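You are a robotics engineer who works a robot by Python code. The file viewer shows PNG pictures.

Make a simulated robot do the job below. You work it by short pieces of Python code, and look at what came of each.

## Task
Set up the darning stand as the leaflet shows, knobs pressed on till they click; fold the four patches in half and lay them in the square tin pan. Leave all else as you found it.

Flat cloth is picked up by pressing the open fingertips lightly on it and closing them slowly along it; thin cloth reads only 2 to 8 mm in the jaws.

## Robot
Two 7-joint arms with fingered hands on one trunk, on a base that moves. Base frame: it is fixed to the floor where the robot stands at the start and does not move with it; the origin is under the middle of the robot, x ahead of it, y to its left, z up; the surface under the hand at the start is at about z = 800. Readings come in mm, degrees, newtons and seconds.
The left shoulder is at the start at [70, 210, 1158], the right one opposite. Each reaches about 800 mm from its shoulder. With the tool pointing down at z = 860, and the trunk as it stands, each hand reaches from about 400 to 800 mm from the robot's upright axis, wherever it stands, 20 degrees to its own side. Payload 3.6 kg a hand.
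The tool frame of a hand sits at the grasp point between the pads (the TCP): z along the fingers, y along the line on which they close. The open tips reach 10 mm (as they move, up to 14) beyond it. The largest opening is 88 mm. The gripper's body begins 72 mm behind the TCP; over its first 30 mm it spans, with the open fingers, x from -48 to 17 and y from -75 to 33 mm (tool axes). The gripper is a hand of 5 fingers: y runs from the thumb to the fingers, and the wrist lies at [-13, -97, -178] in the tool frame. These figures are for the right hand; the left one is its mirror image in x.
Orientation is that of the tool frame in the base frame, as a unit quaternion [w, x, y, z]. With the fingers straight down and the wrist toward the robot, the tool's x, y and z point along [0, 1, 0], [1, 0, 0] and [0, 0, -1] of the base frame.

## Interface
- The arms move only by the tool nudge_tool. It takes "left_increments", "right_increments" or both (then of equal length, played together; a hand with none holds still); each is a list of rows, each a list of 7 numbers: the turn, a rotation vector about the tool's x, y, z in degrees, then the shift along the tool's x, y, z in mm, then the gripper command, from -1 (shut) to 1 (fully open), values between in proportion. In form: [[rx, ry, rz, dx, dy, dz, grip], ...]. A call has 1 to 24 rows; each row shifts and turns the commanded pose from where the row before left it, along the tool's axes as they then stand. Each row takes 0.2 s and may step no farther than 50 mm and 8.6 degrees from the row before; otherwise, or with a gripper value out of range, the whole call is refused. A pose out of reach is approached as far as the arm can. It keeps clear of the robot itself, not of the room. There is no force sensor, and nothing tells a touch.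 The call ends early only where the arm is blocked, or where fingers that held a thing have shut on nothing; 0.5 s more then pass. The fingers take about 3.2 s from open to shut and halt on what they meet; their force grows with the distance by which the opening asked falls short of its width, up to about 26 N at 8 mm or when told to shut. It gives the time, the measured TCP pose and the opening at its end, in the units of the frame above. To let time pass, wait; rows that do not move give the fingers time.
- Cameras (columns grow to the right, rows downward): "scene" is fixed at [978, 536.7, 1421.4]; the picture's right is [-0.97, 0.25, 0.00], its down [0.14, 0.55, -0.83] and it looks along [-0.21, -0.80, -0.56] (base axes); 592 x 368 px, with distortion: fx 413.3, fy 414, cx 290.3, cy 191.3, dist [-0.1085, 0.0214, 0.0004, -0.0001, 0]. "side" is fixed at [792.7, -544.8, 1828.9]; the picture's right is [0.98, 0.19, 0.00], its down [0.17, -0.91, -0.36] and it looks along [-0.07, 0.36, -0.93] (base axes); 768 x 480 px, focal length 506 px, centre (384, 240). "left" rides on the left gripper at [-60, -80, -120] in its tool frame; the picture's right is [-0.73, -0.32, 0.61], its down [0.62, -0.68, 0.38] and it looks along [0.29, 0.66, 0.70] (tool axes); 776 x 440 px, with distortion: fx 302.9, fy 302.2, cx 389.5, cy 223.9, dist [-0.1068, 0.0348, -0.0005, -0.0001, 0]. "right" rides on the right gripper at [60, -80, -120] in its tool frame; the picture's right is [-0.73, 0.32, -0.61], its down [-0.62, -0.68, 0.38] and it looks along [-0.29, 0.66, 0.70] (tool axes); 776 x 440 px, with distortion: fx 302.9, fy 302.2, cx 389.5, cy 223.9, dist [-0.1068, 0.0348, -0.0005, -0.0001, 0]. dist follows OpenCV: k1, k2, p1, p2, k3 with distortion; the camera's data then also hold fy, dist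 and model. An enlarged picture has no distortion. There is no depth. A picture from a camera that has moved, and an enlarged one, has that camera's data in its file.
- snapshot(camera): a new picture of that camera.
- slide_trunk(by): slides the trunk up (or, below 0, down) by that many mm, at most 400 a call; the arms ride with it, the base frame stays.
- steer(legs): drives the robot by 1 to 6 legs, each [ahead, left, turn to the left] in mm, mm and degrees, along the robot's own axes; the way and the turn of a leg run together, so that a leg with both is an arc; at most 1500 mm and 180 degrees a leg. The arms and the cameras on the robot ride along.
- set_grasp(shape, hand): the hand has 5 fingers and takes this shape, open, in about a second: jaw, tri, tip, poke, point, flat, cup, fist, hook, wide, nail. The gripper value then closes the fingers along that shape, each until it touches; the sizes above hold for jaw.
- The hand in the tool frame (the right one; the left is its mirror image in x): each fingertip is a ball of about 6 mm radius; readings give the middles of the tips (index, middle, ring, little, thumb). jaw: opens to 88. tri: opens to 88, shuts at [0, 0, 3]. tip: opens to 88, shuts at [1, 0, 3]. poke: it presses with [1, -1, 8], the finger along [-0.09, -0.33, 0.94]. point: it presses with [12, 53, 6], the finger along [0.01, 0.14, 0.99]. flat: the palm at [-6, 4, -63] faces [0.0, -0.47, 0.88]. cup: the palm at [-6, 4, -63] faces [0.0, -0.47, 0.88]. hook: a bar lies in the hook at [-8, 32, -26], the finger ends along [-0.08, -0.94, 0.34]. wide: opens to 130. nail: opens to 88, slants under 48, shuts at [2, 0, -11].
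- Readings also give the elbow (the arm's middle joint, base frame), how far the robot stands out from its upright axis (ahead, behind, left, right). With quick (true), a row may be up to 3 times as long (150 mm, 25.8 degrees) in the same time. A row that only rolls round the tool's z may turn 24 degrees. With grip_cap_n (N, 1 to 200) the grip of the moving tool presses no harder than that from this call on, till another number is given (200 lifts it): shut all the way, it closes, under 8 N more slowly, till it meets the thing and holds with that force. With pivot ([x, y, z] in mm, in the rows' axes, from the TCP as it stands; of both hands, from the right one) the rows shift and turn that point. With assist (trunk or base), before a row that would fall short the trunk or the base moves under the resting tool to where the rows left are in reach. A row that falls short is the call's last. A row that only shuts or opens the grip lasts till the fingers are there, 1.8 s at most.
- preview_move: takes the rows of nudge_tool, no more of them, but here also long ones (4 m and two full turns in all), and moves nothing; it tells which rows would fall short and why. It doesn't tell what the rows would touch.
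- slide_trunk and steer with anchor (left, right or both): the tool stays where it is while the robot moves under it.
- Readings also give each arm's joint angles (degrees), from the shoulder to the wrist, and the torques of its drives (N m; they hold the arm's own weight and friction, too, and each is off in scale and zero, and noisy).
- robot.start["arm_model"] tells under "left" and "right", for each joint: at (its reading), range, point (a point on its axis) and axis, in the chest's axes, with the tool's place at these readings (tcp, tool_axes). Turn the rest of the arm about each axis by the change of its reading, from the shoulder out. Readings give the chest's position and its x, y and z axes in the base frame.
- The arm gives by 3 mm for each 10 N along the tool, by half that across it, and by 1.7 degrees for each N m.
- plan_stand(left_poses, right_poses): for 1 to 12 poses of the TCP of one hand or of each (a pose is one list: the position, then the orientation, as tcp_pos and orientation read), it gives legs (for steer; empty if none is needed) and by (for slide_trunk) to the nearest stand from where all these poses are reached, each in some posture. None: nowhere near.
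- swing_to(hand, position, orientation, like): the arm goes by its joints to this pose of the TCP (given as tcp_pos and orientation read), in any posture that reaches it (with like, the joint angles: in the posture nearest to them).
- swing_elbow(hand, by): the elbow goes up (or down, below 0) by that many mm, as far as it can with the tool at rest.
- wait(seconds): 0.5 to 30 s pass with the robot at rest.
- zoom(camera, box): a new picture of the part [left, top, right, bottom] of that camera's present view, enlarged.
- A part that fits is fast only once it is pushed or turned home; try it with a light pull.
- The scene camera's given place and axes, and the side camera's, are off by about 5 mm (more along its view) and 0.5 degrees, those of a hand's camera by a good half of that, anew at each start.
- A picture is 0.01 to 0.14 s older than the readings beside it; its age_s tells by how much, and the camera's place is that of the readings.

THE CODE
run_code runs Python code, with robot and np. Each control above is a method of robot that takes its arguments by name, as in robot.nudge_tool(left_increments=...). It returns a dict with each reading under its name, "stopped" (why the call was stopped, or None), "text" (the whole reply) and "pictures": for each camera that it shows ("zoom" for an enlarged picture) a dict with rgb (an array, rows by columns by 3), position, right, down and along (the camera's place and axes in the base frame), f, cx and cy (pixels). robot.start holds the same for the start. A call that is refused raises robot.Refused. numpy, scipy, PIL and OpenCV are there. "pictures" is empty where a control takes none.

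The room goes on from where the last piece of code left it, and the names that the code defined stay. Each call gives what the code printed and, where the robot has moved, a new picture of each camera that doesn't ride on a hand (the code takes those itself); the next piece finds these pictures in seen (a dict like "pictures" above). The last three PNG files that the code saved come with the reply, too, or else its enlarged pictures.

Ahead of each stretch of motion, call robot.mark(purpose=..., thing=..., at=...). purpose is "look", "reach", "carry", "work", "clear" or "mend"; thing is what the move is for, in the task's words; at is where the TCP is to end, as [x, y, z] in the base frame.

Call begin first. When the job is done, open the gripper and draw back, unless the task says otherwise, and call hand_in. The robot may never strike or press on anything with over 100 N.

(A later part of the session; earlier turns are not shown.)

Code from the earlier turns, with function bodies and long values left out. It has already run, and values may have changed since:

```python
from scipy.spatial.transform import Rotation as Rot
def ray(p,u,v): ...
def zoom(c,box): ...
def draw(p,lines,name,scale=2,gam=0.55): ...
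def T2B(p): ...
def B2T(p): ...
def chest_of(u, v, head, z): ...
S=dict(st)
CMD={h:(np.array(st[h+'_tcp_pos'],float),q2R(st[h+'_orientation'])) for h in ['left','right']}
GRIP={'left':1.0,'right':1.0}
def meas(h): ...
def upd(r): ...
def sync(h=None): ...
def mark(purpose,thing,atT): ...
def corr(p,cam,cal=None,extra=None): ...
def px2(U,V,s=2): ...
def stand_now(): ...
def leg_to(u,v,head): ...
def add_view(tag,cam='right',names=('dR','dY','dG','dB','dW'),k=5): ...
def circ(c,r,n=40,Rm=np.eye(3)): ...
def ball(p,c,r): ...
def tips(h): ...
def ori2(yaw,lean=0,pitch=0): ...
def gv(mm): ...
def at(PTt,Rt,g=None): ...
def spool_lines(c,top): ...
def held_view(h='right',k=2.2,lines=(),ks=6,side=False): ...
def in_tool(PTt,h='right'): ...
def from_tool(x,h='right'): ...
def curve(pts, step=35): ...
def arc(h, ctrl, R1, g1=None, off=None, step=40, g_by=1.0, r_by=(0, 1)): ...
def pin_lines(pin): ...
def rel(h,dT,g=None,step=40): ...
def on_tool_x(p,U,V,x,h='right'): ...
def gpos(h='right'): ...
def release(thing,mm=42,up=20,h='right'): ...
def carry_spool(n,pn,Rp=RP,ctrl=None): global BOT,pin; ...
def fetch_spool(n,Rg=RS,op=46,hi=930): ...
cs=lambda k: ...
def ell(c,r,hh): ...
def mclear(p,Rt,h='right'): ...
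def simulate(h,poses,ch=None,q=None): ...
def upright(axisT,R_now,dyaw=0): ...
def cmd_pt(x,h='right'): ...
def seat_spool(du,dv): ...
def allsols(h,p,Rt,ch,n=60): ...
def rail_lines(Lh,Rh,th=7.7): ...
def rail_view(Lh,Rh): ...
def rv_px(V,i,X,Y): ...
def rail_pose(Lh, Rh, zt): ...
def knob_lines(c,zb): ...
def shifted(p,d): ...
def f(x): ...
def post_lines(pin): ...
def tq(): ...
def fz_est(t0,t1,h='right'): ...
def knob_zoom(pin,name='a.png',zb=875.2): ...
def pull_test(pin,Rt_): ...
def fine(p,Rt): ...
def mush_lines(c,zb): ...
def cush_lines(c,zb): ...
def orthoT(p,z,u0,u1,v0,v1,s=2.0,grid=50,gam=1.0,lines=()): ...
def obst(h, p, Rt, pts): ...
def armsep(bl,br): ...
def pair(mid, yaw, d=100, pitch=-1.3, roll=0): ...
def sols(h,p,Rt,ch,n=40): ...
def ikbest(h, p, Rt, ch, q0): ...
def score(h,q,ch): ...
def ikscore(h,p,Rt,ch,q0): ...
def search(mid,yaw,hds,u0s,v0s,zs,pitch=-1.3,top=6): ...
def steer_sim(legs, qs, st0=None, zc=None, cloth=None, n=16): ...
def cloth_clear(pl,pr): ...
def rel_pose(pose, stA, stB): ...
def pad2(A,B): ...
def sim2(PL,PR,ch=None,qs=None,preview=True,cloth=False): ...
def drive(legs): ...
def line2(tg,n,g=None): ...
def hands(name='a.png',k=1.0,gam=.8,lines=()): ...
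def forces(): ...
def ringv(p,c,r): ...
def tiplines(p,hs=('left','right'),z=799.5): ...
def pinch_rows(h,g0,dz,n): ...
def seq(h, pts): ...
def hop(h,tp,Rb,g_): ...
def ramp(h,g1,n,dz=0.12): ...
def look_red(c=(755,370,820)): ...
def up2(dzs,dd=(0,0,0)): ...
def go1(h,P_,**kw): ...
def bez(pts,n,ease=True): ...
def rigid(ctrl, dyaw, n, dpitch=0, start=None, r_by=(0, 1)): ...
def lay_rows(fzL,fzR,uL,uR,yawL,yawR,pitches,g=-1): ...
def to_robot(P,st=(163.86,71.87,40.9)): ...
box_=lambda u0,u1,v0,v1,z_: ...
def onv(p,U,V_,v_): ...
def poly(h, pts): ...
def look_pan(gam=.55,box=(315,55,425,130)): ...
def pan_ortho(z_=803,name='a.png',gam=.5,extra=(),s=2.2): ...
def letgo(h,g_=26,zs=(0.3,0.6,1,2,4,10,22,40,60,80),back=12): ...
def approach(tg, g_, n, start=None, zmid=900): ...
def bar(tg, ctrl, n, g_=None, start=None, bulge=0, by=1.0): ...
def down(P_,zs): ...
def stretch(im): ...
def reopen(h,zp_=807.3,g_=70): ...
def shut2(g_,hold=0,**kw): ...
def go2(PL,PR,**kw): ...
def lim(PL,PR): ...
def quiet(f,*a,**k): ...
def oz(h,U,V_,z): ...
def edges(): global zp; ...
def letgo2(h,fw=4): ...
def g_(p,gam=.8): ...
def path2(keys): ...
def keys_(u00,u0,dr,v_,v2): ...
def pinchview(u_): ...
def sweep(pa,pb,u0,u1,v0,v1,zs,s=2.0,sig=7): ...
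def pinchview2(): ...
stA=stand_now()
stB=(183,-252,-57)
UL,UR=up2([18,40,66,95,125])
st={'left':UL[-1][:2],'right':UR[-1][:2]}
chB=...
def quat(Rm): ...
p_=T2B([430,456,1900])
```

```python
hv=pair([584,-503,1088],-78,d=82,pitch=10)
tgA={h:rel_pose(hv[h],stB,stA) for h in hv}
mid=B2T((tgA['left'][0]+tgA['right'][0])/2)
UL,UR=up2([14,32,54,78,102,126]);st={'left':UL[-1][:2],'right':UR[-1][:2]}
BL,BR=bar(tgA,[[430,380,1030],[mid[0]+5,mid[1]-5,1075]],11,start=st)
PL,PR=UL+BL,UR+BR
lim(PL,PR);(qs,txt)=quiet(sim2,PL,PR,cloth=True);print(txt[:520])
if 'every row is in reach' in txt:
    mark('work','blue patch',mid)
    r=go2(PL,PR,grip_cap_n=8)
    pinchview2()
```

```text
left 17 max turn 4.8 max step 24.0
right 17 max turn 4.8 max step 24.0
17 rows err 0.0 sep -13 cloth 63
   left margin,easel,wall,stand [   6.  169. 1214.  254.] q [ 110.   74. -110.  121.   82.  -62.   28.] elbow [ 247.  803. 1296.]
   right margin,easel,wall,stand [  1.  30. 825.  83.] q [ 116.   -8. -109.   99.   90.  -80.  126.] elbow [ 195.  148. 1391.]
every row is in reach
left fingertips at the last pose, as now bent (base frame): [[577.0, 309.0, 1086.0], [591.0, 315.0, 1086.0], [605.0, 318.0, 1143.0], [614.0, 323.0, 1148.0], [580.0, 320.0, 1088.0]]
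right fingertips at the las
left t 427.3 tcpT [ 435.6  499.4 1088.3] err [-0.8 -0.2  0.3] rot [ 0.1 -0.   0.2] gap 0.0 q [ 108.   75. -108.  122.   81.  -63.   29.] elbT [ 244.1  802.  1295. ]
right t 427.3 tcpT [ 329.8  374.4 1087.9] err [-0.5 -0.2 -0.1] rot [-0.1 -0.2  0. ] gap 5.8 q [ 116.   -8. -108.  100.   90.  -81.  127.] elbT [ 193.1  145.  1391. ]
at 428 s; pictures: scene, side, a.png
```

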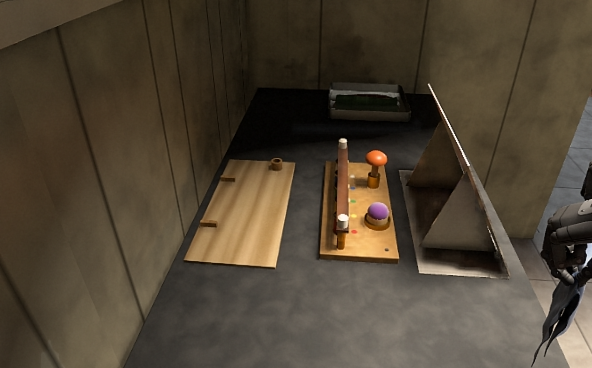

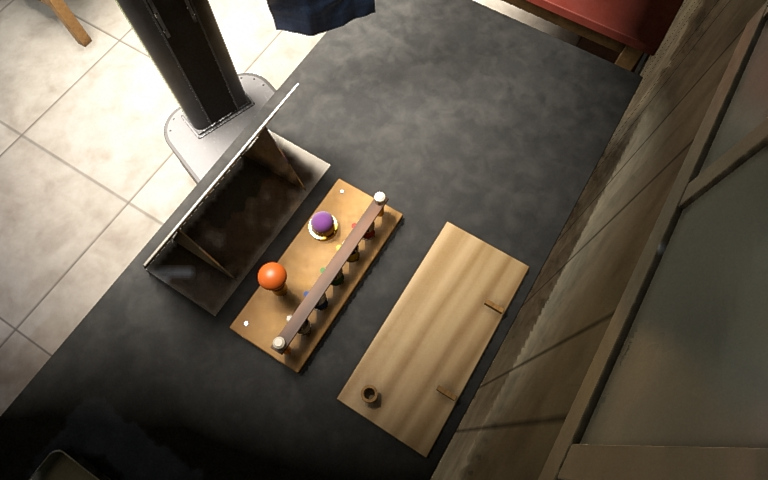

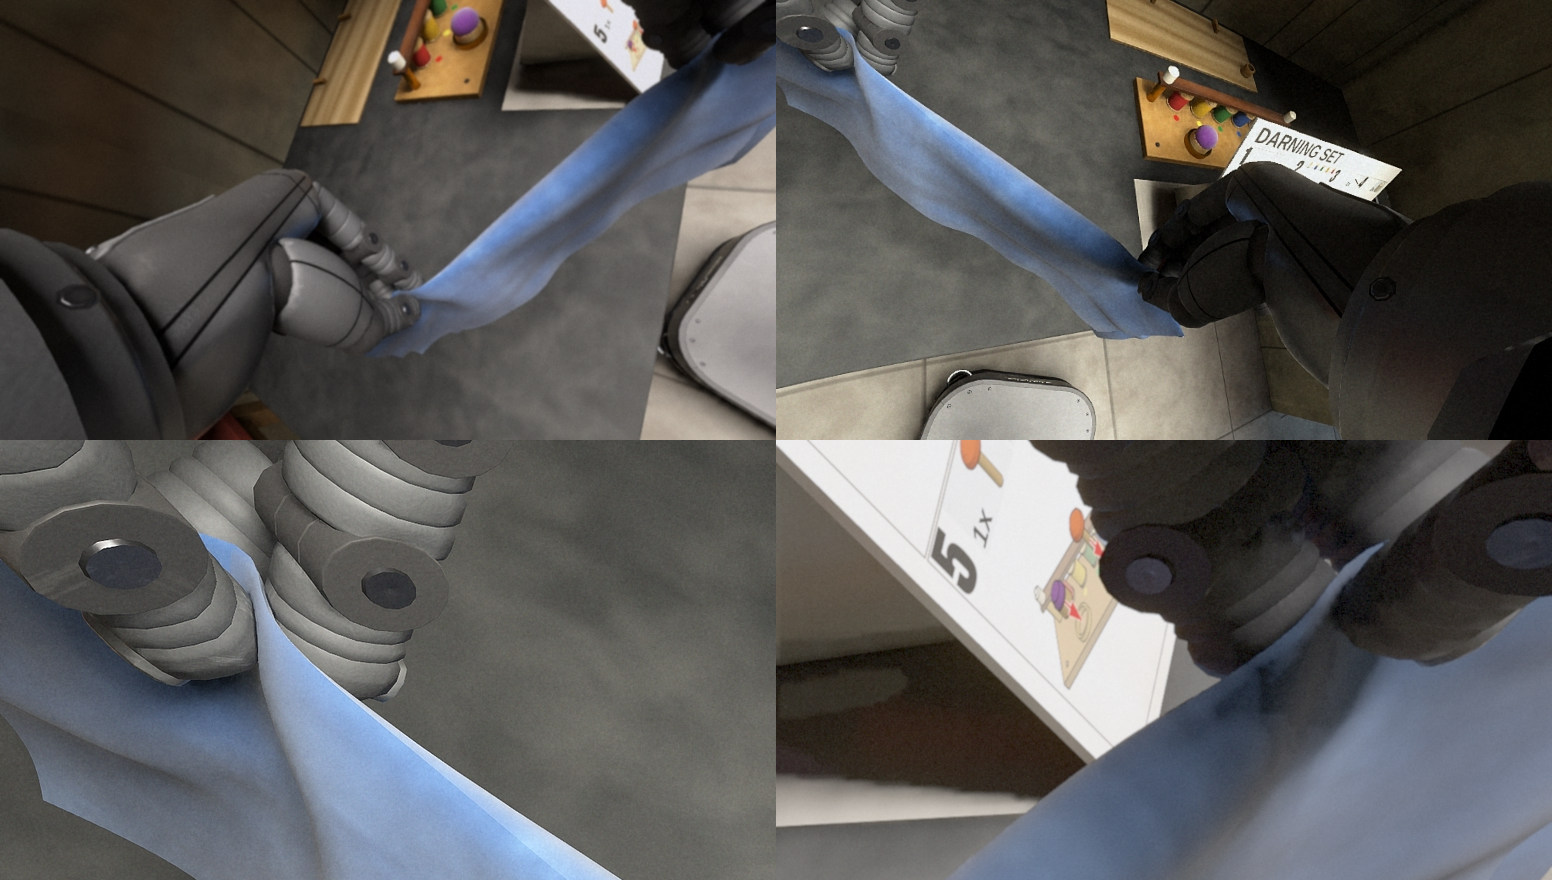

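```python
pc=corr(zoom('side',[255,0,395,70]),'side');draw(pc,[],'a.png',scale=1.5,gam=.6)
z1=corr(zoom('scene',[505,255,592,368]),'scene');draw(z1,[],'b.png',scale=1.5,gam=.6)
print(pc['rgb'].shape,z1['rgb'].shape)
ps=corr(seen['side'],'side') if 'side' in seen else None
A_=B2T(meas('left')[0]);B_=B2T(meas('right')[0]);n_=np.cross(A_-B_,[0,0,1]);n_/=np.linalg.norm(n_)
def onplane(p,U,V_):
    d_=B2T(ray(p,U,V_)[0]);o=B2T(np.array(p['position']));return o+d_*((A_-o)@n_)/(d_@n_)
print([onplane(ps,*x).round() for x in [(276,30),(300,33),(320,34),(350,21),(375,11)]])
```

```text
(480, 768, 3) (373, 592, 3)
[array([309., 350., 985.]), array([341., 387., 960.]), array([369., 420., 943.]), array([415., 475., 958.]), array([453., 520., 968.])]
at 428 s; pictures: a.png, b.png
```

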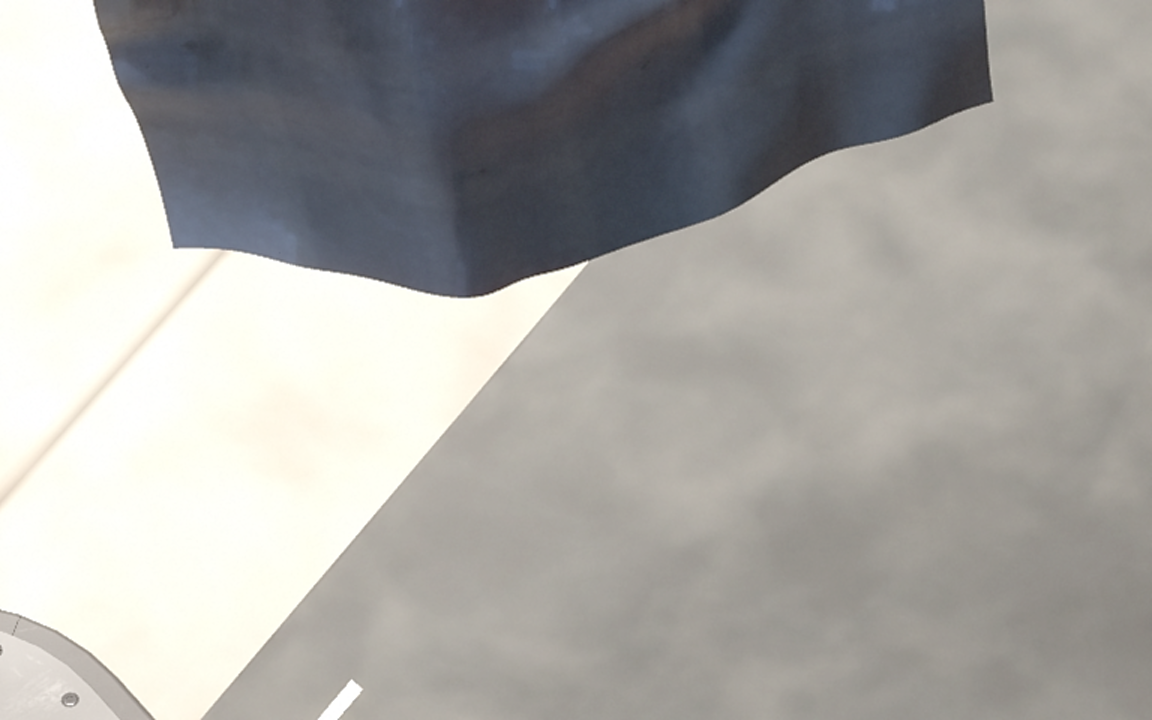

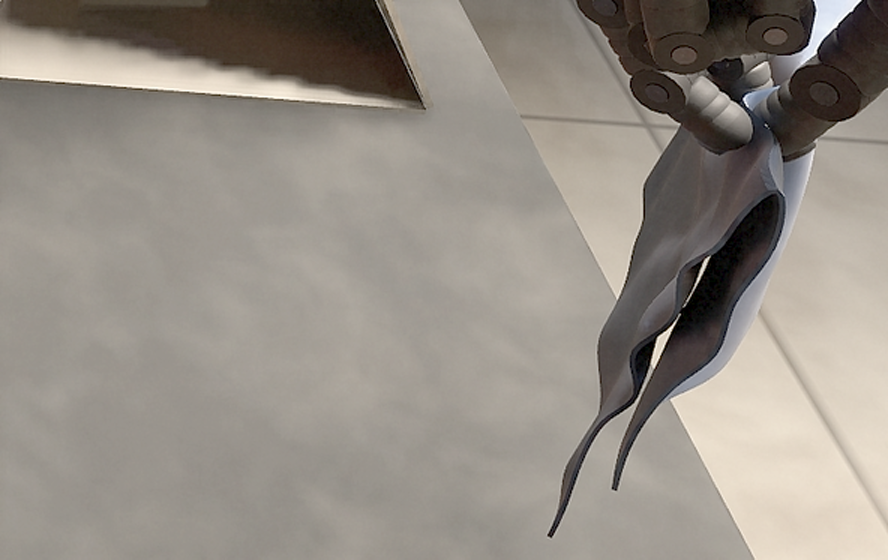

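```python
mark('carry','blue patch',[584,-503,1220])
r=upd(robot.slide_trunk(by=132));sync()
print(S['chest position'],[B2T(CMD[h][0]).round() for h in CMD],S['left_finger_gap'],S['right_finger_gap'])
qs={h:np.array(S[h+'_joint angles'],float) for h in ('left','right')}
lg=leg_to(*stB);chk=steer_sim([lg],qs,cloth=True);print(lg,chk)
if not r.get('stopped') and chk[1]>35:
    r=drive([lg]);GRIP['left']=GRIP['right']=-1
    print([B2T(CMD[h][0]).round() for h in CMD],S['left_finger_gap'],S['right_finger_gap'])
    pinchview2()
```

```text
[62.4, 394.0, 1400.6] [array([ 436.,  499., 1220.]), array([ 330.,  375., 1219.])] 0.0 5.8
[620.6585413079057, -344.4444448782324, -37.699999999999996] ({'left': [176.0, 293.0, 277.0], 'right': [137.0, 175.0, 279.0]}, 43, 'umax', 183, array([ 183., -252.,  -57.]))
stand [ 189.5 -244.6  -55.8] chest z 1400.7
[array([ 674., -469., 1220.]), array([ 514., -506., 1220.])] 0.0 5.8
at 437 s; pictures: scene, side, a.png
```

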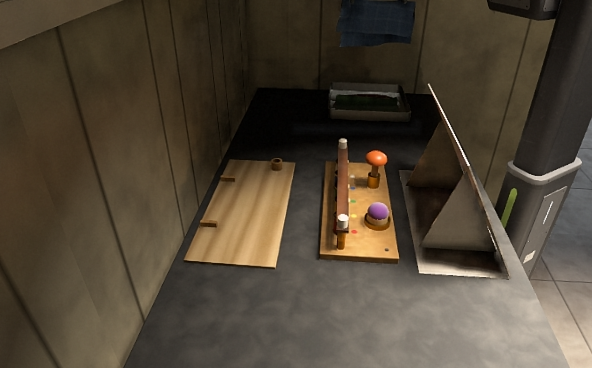

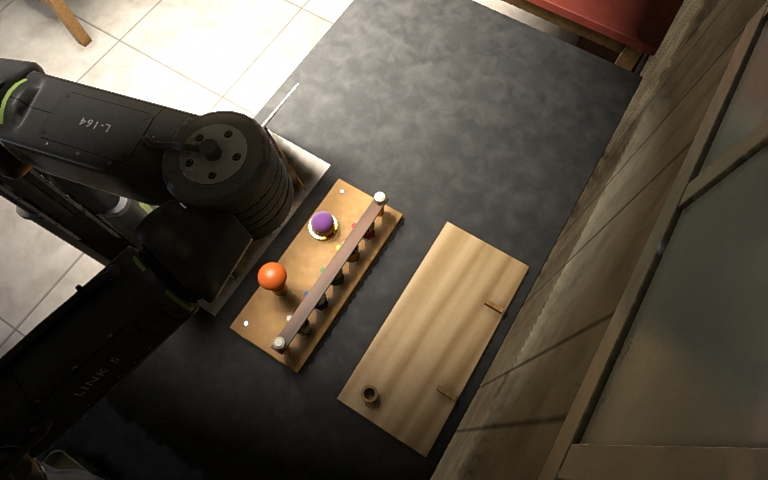

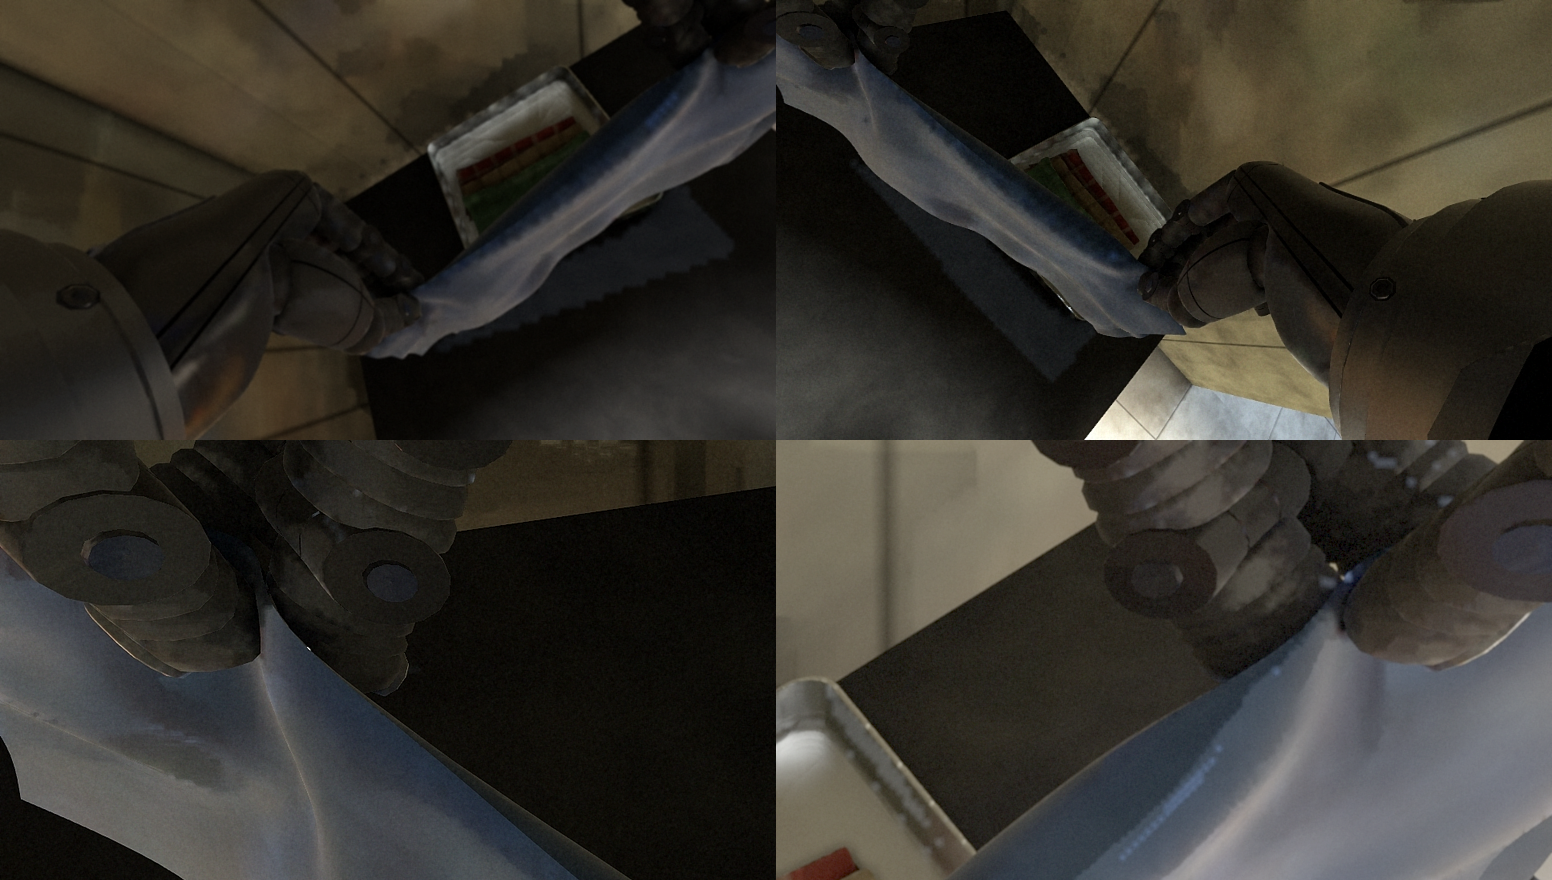

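```python
for h in CMD:
    p0,Ra=meas(h);print(h,((np.array(S[h+'_fingertips'])-p0)@Ra).round(1).tolist())
mark('carry','blue patch',[583,-497,965])
r=upd(robot.slide_trunk(by=-131));sync()
print(S['chest position'])
tg={'left':(T2B([663,-500,965]),ori2(-90,0,9)),'right':(T2B([499,-497,965]),ori2(-90,0,14))}
PL,PR=bar(tg,[[588,-494,1020]],8)
lim(PL,PR);(qs,txt)=quiet(sim2,PL,PR,cloth=True);print(txt[:420])
if 'every row is in reach' in txt:
    r=go2(PL,PR,grip_cap_n=8)
    zp=look_pan(box=(315,55,435,155))
```

```text
left [[-558.4, -385.8, 1304.5], [-543.4, -388.8, 1305.7], [-529.0, -375.6, 1361.4], [-519.5, -375.9, 1366.0], [-549.9, -379.1, 1304.3]]
right [[-379.7, -402.3, 1304.3], [-393.5, -398.2, 1304.7], [-405.6, -377.9, 1358.4], [-415.6, -374.9, 1361.8], [-384.9, -389.7, 1304.5]]
[91.8, -299.9, 1268.9]
left 8 max turn 2.1 max step 20.7
right 8 max turn 2.18 max step 20.1
8 rows err 0.0 sep -13 cloth 266
   left margin,easel,wall,stand [ 20. 153. 270. 242.] q [  95.   65. -117.  112.   73.  -41.   20.] elbow [ 712. -164. 1267.]
   right margin,easel,wall,stand [  1. 206. 180. 247.] q [ 102.  -13. -120.   96.   84.  -74.  144.] elbow [ 298. -607. 1317.]
every row is in reach
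left fingertips at the last pose, as now bent (base frame): [[435.0, -700.0, 962.0], [448.0, -707.0, 963.0], [46
left t 441.9 tcpT [ 663.1 -500.2  964.4] err [ 0.1 -0.2 -0.6] rot [ 0.2  0.3 -0.1] gap 0.0 q [  94.   65. -116.  112.   73.  -42.   19.] elbT [ 709.  -162.8 1267. ]
right t 441.9 tcpT [ 498.3 -497.6  964.2] err [-0.7 -0.6 -0.8] rot [-0.2  0.2  0. ] gap 5.8 q [  97.  -11. -116.   96.   79.  -81.  144.] elbT [ 288.9 -619.8 1293. ]
at 442 s; pictures: scene, side, a.png, b.png
```

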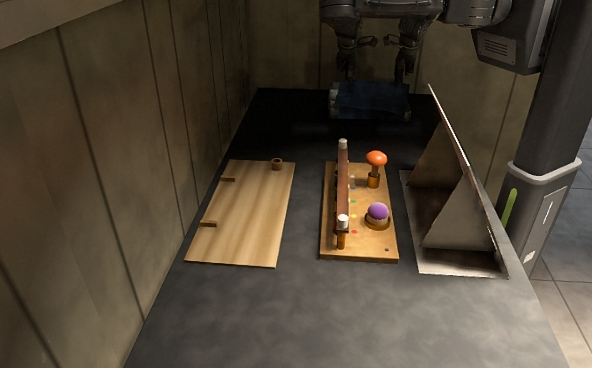

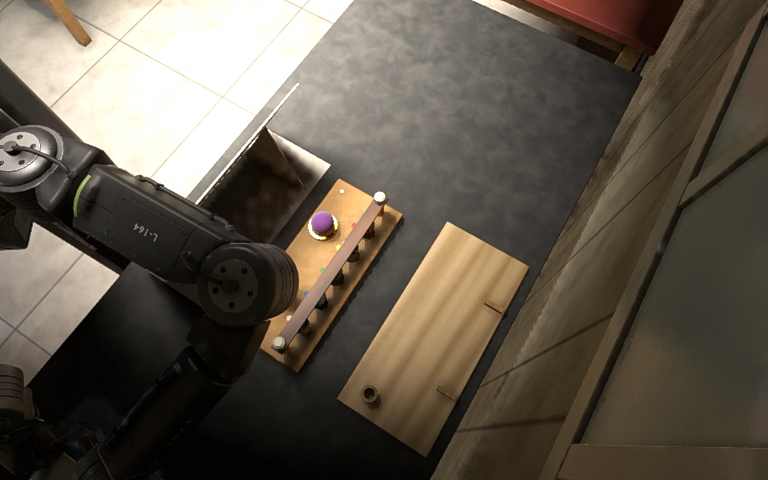

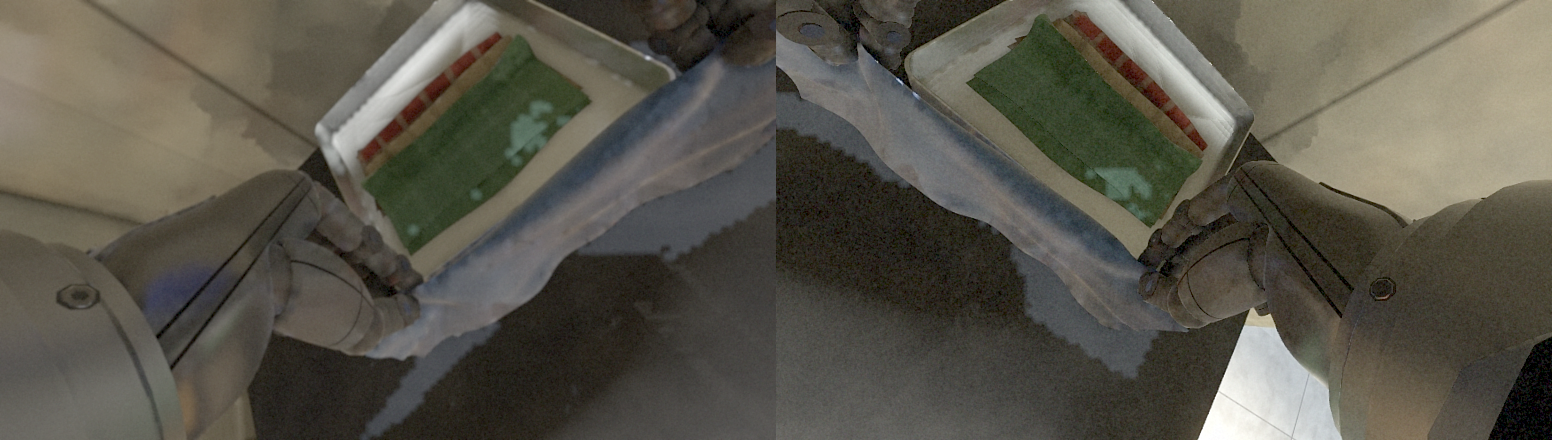

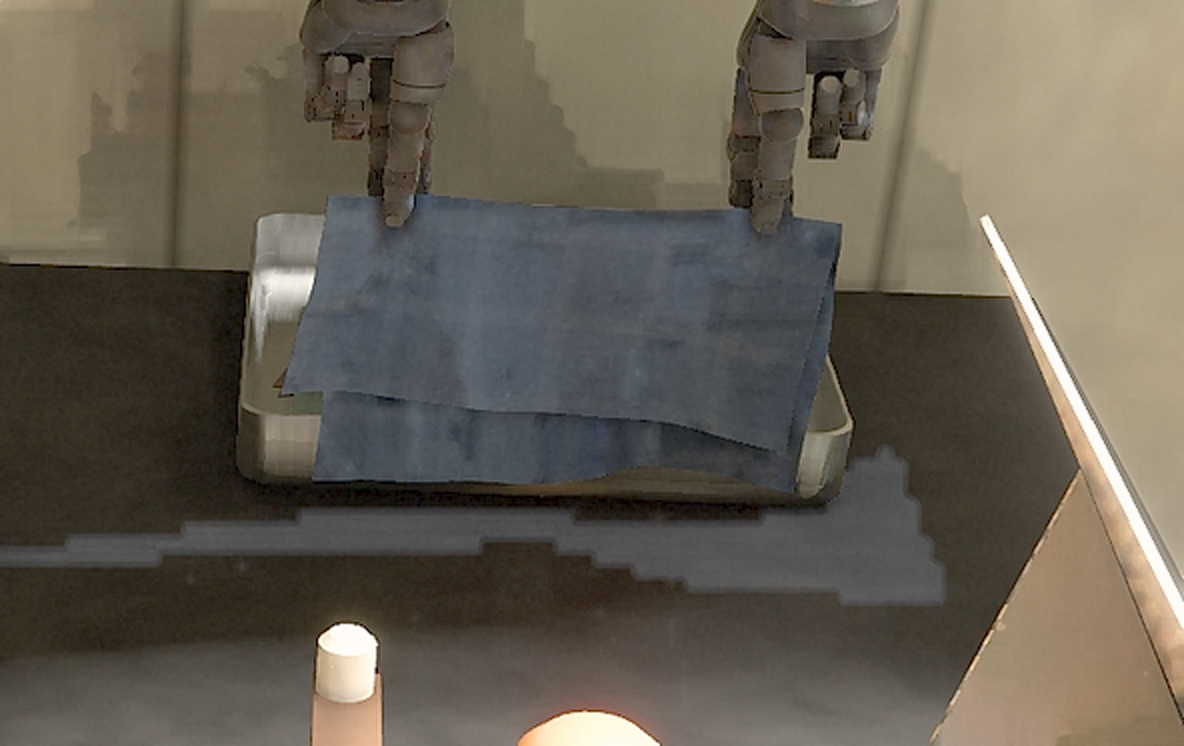

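```python
for nm,(U,V_) in dict(topL=(328,198),topM=(560,207),topR=(841,225),shL=(281,395),shL2=(400,398),shM=(560,414),shR2=(700,428),shR=(785,452),loL=(313,480),loM=(545,485),loR2=(680,466),loR=(796,492)).items():
    print(nm,onv(zp,U/2,V_/2,-497).round(1),onv(zp,U/2,V_/2,-482).round(1))
for h in CMD:
    p0,Ra=meas(h);print(h,((np.array(S[h+'_fingertips'])-p0)@Ra).round(1).tolist())
```

```text
topL [ 692.2 -497.   963.5] [ 692.5 -482.   968.6]
topM [ 587.4 -497.   962.3] [ 588.9 -482.   967.4]
topR [ 461.8 -497.   957.6] [ 464.6 -482.   962.7]
shL [ 708.4 -497.   867.7] [ 708.6 -482.   873.9]
shL2 [ 652.4 -497.   868.2] [ 653.2 -482.   874.3]
shM [ 577.1 -497.   862.9] [ 578.7 -482.   869.1]
shR2 [ 511.4 -497.   858.2] [ 513.8 -482.   864.5]
shR [ 470.6 -497.   847.7] [ 473.4 -482.   854. ]
loL [ 690.8 -497.   825. ] [ 691.1 -482.   831.6]
loM [ 580.4 -497.   826.6] [ 581.9 -482.   833.2]
loR2 [ 518.3 -497.   838.8] [ 520.5 -482.   845.2]
loR [ 462.6 -497.   827.6] [ 465.5 -482.   834.2]
left [[-666.3, -335.2, 1031.5], [-652.4, -341.6, 1033.1], [-637.2, -332.7, 1089.5], [-628.2, -335.3, 1094.4], [-656.4, -330.6, 1031.8]]
right [[-490.9, -264.0, 1056.3], [-503.4, -256.8, 1055.7], [-512.5, -230.5, 1107.4], [-521.7, -225.1, 1110.0], [-493.2, -250.5, 1055.4]]
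at 442 s; pictures: none, as the robot has not moved
```

```python
PL=poly('left',[(667,-525,948,-90,9,2),(669,-555,934,-90,9,2),(669,-605,903,-90,10,3),(669,-645,880,-90,11,3),(669,-678,872,-90,12,3)])
PR=poly('right',[(503,-522,946,-90,14,2),(505,-550,931,-90,14,2),(505,-600,901,-90,14,3),(505,-640,878,-90,15,3),(505,-673,870,-90,15,3)])
lim(PL,PR);(qs,txt)=quiet(sim2,PL,PR);print(txt[:420])
if 'every row is in reach' in txt:
    mark('carry','blue patch',[587,-675,871])
    r=go2(PL,PR,grip_cap_n=8)
    edges();pan_ortho(808,'c.png')
```

```text
left 13 max turn 0.33 max step 19.6
right 13 max turn 0.33 max step 19.4
13 rows err 0.0 sep -12 cloth 
   left margin,easel,wall,stand [ 31. 130.  92. 253.] q [  77.   25. -109.   57.   94.  -38.   -1.] elbow [ 648. -359. 1195.]
   right margin,easel,wall,stand [  2. 214.  98. 257.] q [  86.   -1. -125.   71.   74.  -63.  117.] elbow [ 252. -657. 1230.]
every row is in reach
left fingertips at the last pose, as now bent (base frame): [[377.0, -869.0, 869.0], [391.0, -875.0, 869.0], [401.
left t 445.5 tcpT [ 669.5 -679.4  871.1] err [ 0.5 -1.4 -0.9] rot [ 0.   0.  -0.2] gap 0.0 q [  77.   25. -108.   58.   92.  -39.   -1.] elbT [ 647.1 -357.5 1194. ]
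right t 445.5 tcpT [ 504.4 -673.9  868.9] err [-0.6 -0.9 -1.1] rot [0.  0.2 0. ] gap 5.8 q [  82.    2. -118.   71.   68.  -68.  115.] elbT [ 236.9 -663.1 1211. ]
at 446 s; pictures: scene, side, a.png, b.png, c.png
```

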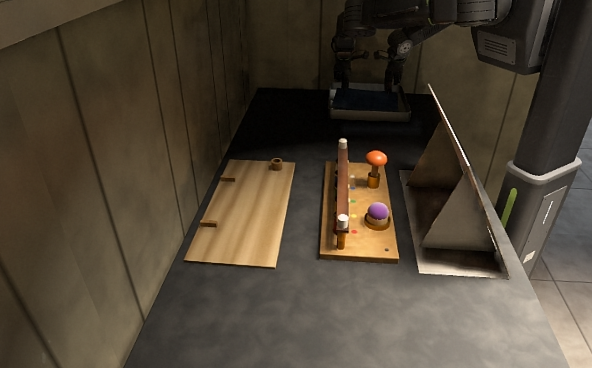

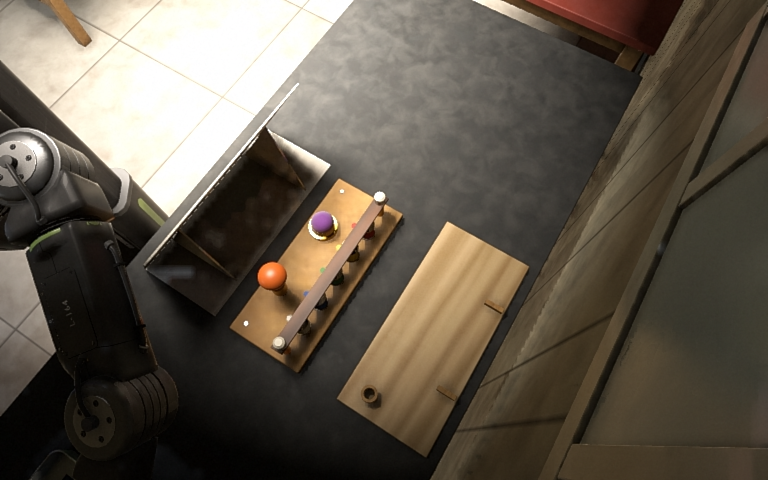

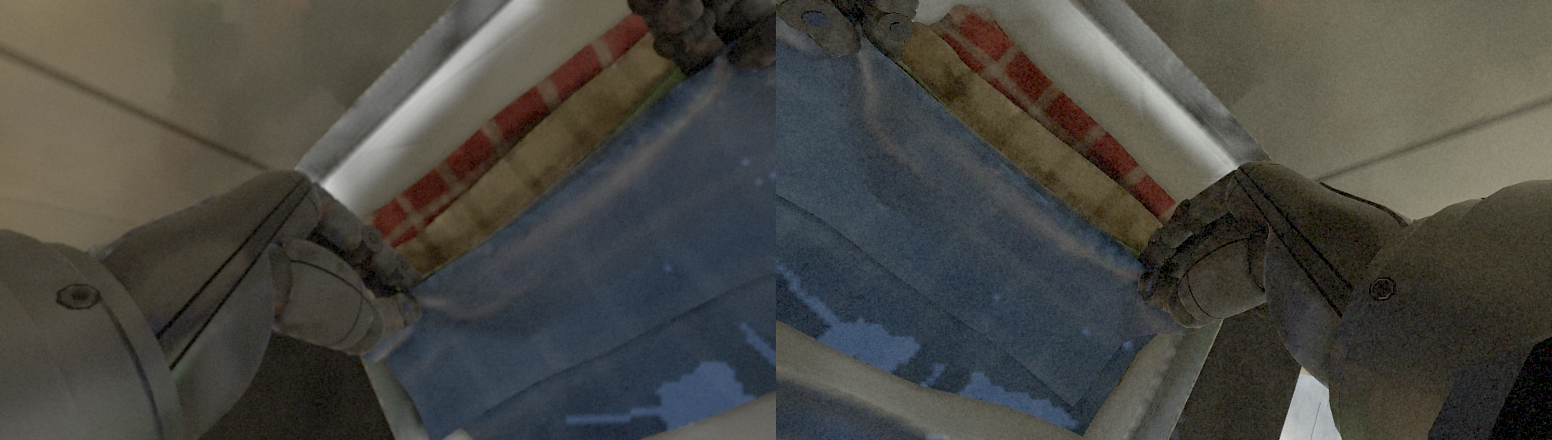

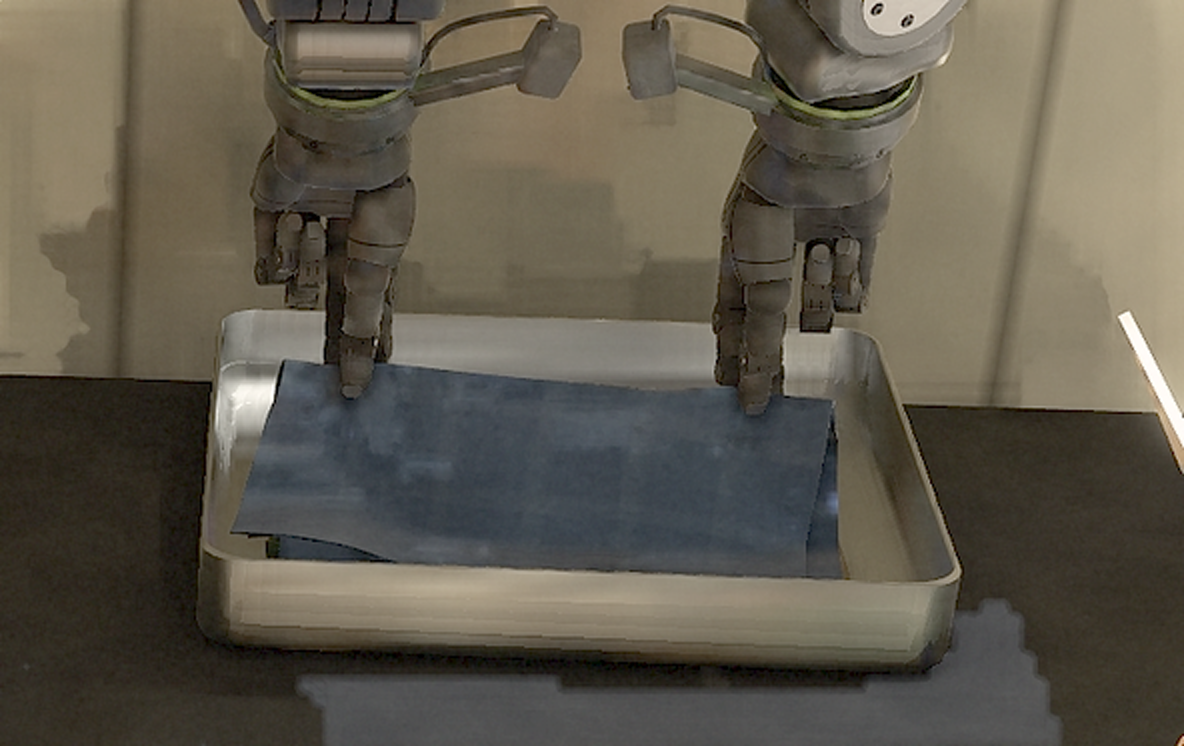

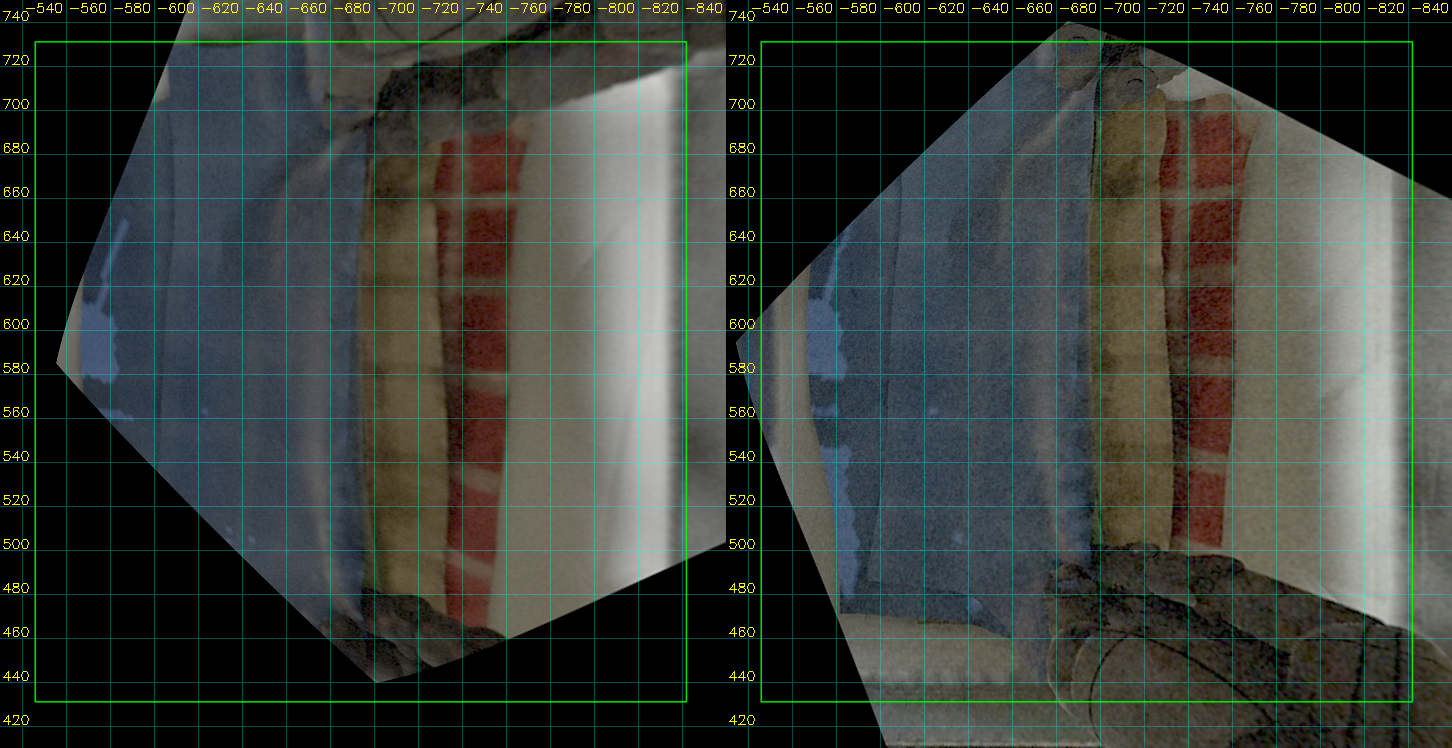

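```python
PL=poly('left',[(668,-660,892,-90,12,2),(666,-630,910,-90,12,2),(663,-603,916,-90,13,2),(661,-591,915,-90,13,1)])
PR=poly('right',[(504,-659,896,-90,15,2),(502,-633,916,-90,16,2),(499,-609,923,-90,16,2),(497,-599,923,-90,16,1)])
lim(PL,PR);(qs,txt)=quiet(sim2,PL,PR);print(txt[:420])
if 'every row is in reach' in txt:
    mark('work','blue patch',[579,-595,919])
    r=go2(PL,PR,grip_cap_n=8)
    edges();pan_ortho(812,'c.png')
```

```text
left 7 max turn 0.5 max step 17.5
right 7 max turn 0.5 max step 16.4
7 rows err 0.0 sep -12 cloth 
   left margin,easel,wall,stand [ 33. 134. 101. 258.] q [  86.   44. -114.   88.   80.  -40.   16.] elbow [ 698. -276. 1241.]
   right margin,easel,wall,stand [  4. 299. 105. 342.] q [  88.    2. -115.   88.   70.  -77.  127.] elbow [ 244. -666. 1245.]
every row is in reach
left fingertips at the last pose, as now bent (base frame): [[401.0, -784.0, 912.0], [414.0, -791.0, 912.0], [424.0
left t 447.5 tcpT [ 661.  -592.2  914.9] err [-0.  -1.2 -0.1] rot [-0.2  0.  -0.1] gap 0.0 q [  87.   44. -115.   89.   80.  -40.   17.] elbT [ 695.9 -274.8 1244. ]
right t 447.5 tcpT [ 496.1 -600.7  922.4] err [-0.9 -1.7 -0.6] rot [-0.2  0.3  0.1] gap 5.8 q [  91.    0. -119.   88.   74.  -74.  129.] elbT [ 247.3 -662.3 1261. ]
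at 448 s; pictures: scene, side, a.png, b.png, c.png
```

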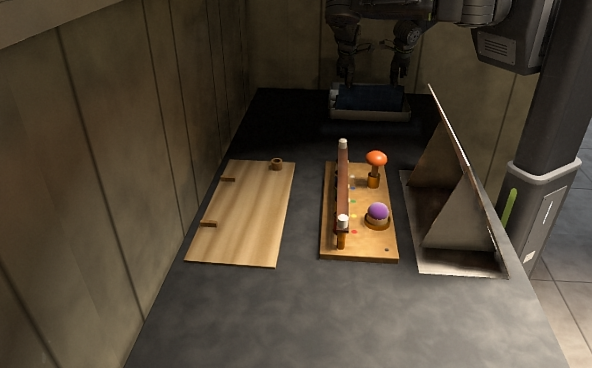

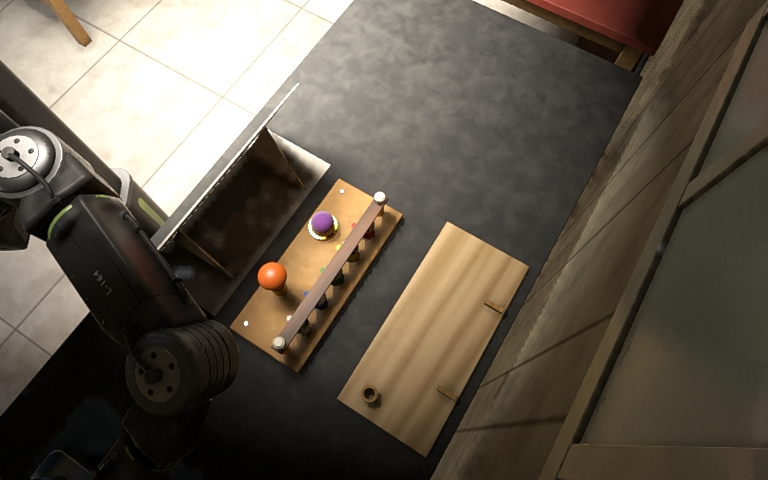

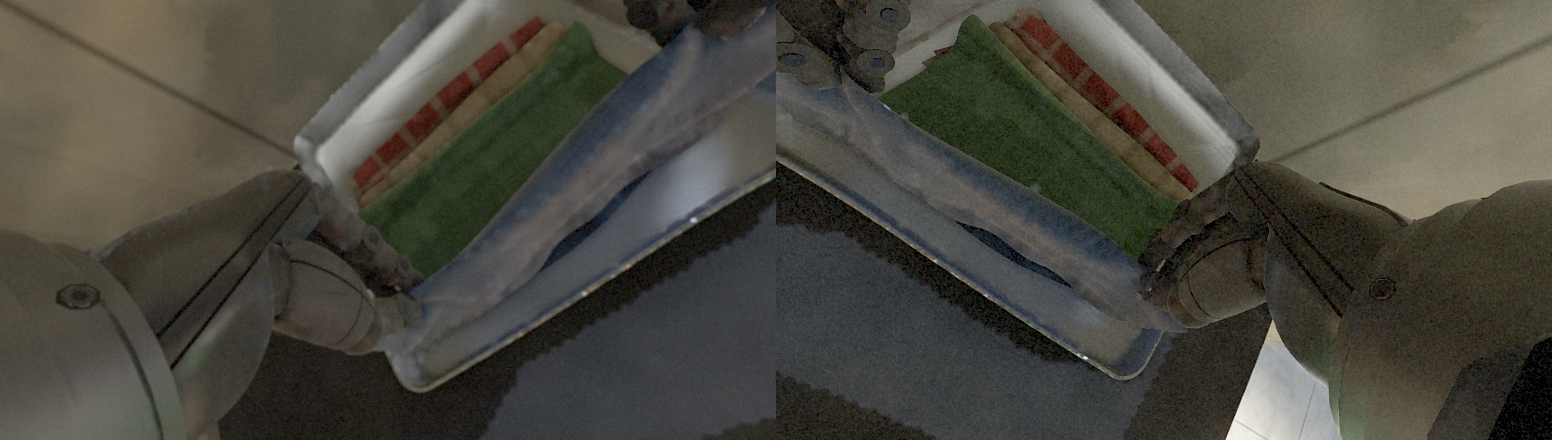

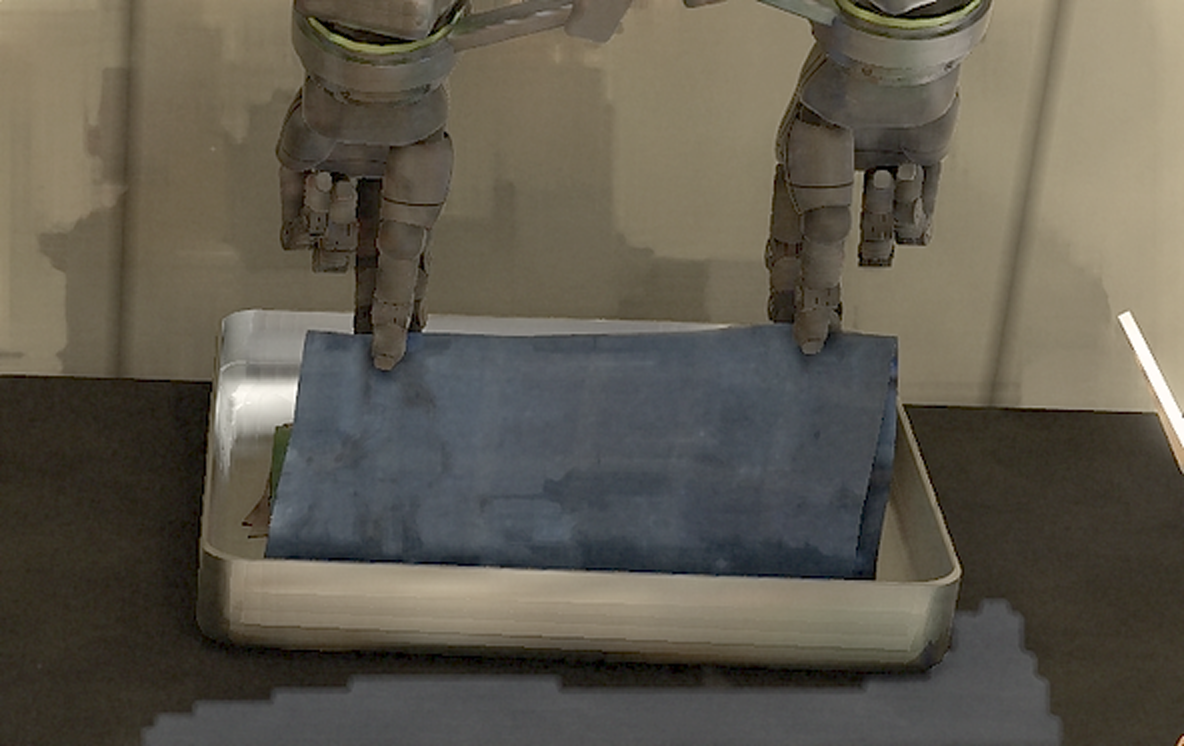

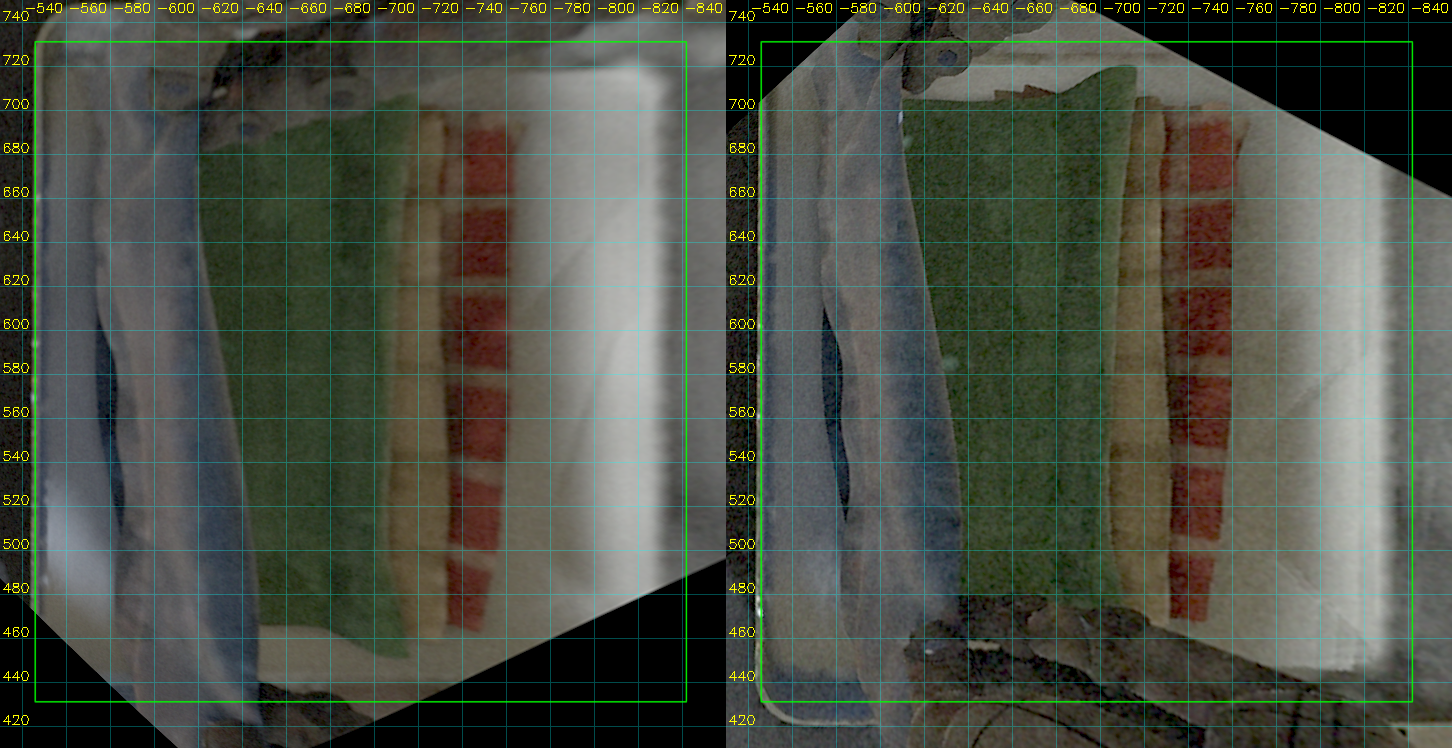

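```python
PL=poly('left',[(661,-590,904,-90,13,1),(661,-592,898,-90,13,1),(661,-605,894,-90,13,1),(662,-629,881,-90,14,2),(663,-653,858,-90,15,3),(663,-667,839,-90,15,3)])
PR=poly('right',[(497,-599,916,-90,16,1),(497,-602,910,-90,16,1),(497,-615,905,-90,16,1),(498,-642,890,-90,16,2),(499,-668,864,-90,17,3),(500,-682,845,-90,17,3)])
lim(PL,PR);(qs,txt)=quiet(sim2,PL,PR);print(txt[:420])
if 'every row is in reach' in txt:
    mark('work','blue patch',[581,-675,842])
    r=go2(PL,PR,grip_cap_n=8)
    edges();pan_ortho(808,'c.png')
```

```text
left 11 max turn 0.5 max step 13.7
right 11 max turn 0.33 max step 15.5
11 rows err 0.0 sep -8 cloth 
   left margin,easel,wall,stand [ 32. 123. 104. 244.] q [  74.   22. -109.   53.   94.  -39.   -3.] elbow [ 638. -366. 1177.]
   right margin,easel,wall,stand [  8. 297.  87. 342.] q [  81.    1. -123.   66.   72.  -62.  113.] elbow [ 243. -659. 1203.]
every row is in reach
left fingertips at the last pose, as now bent (base frame): [[375.0, -856.0, 836.0], [389.0, -862.0, 836.0], [399.0
left t 451.8 tcpT [ 663.2 -668.   838.6] err [ 0.2 -1.  -0.4] rot [ 0.   0.2 -0.1] gap 0.0 q [  74.   23. -109.   54.   94.  -39.   -3.] elbT [ 637.6 -363.3 1178. ]
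right t 451.8 tcpT [ 499.2 -683.6  844.1] err [-0.8 -1.6 -0.9] rot [-0.2  0.1  0.1] gap 5.8 q [  79.    2. -119.   67.   69.  -64.  112.] elbT [ 235.3 -661.6 1196. ]
at 452 s; pictures: scene, side, a.png, b.png, c.png
```

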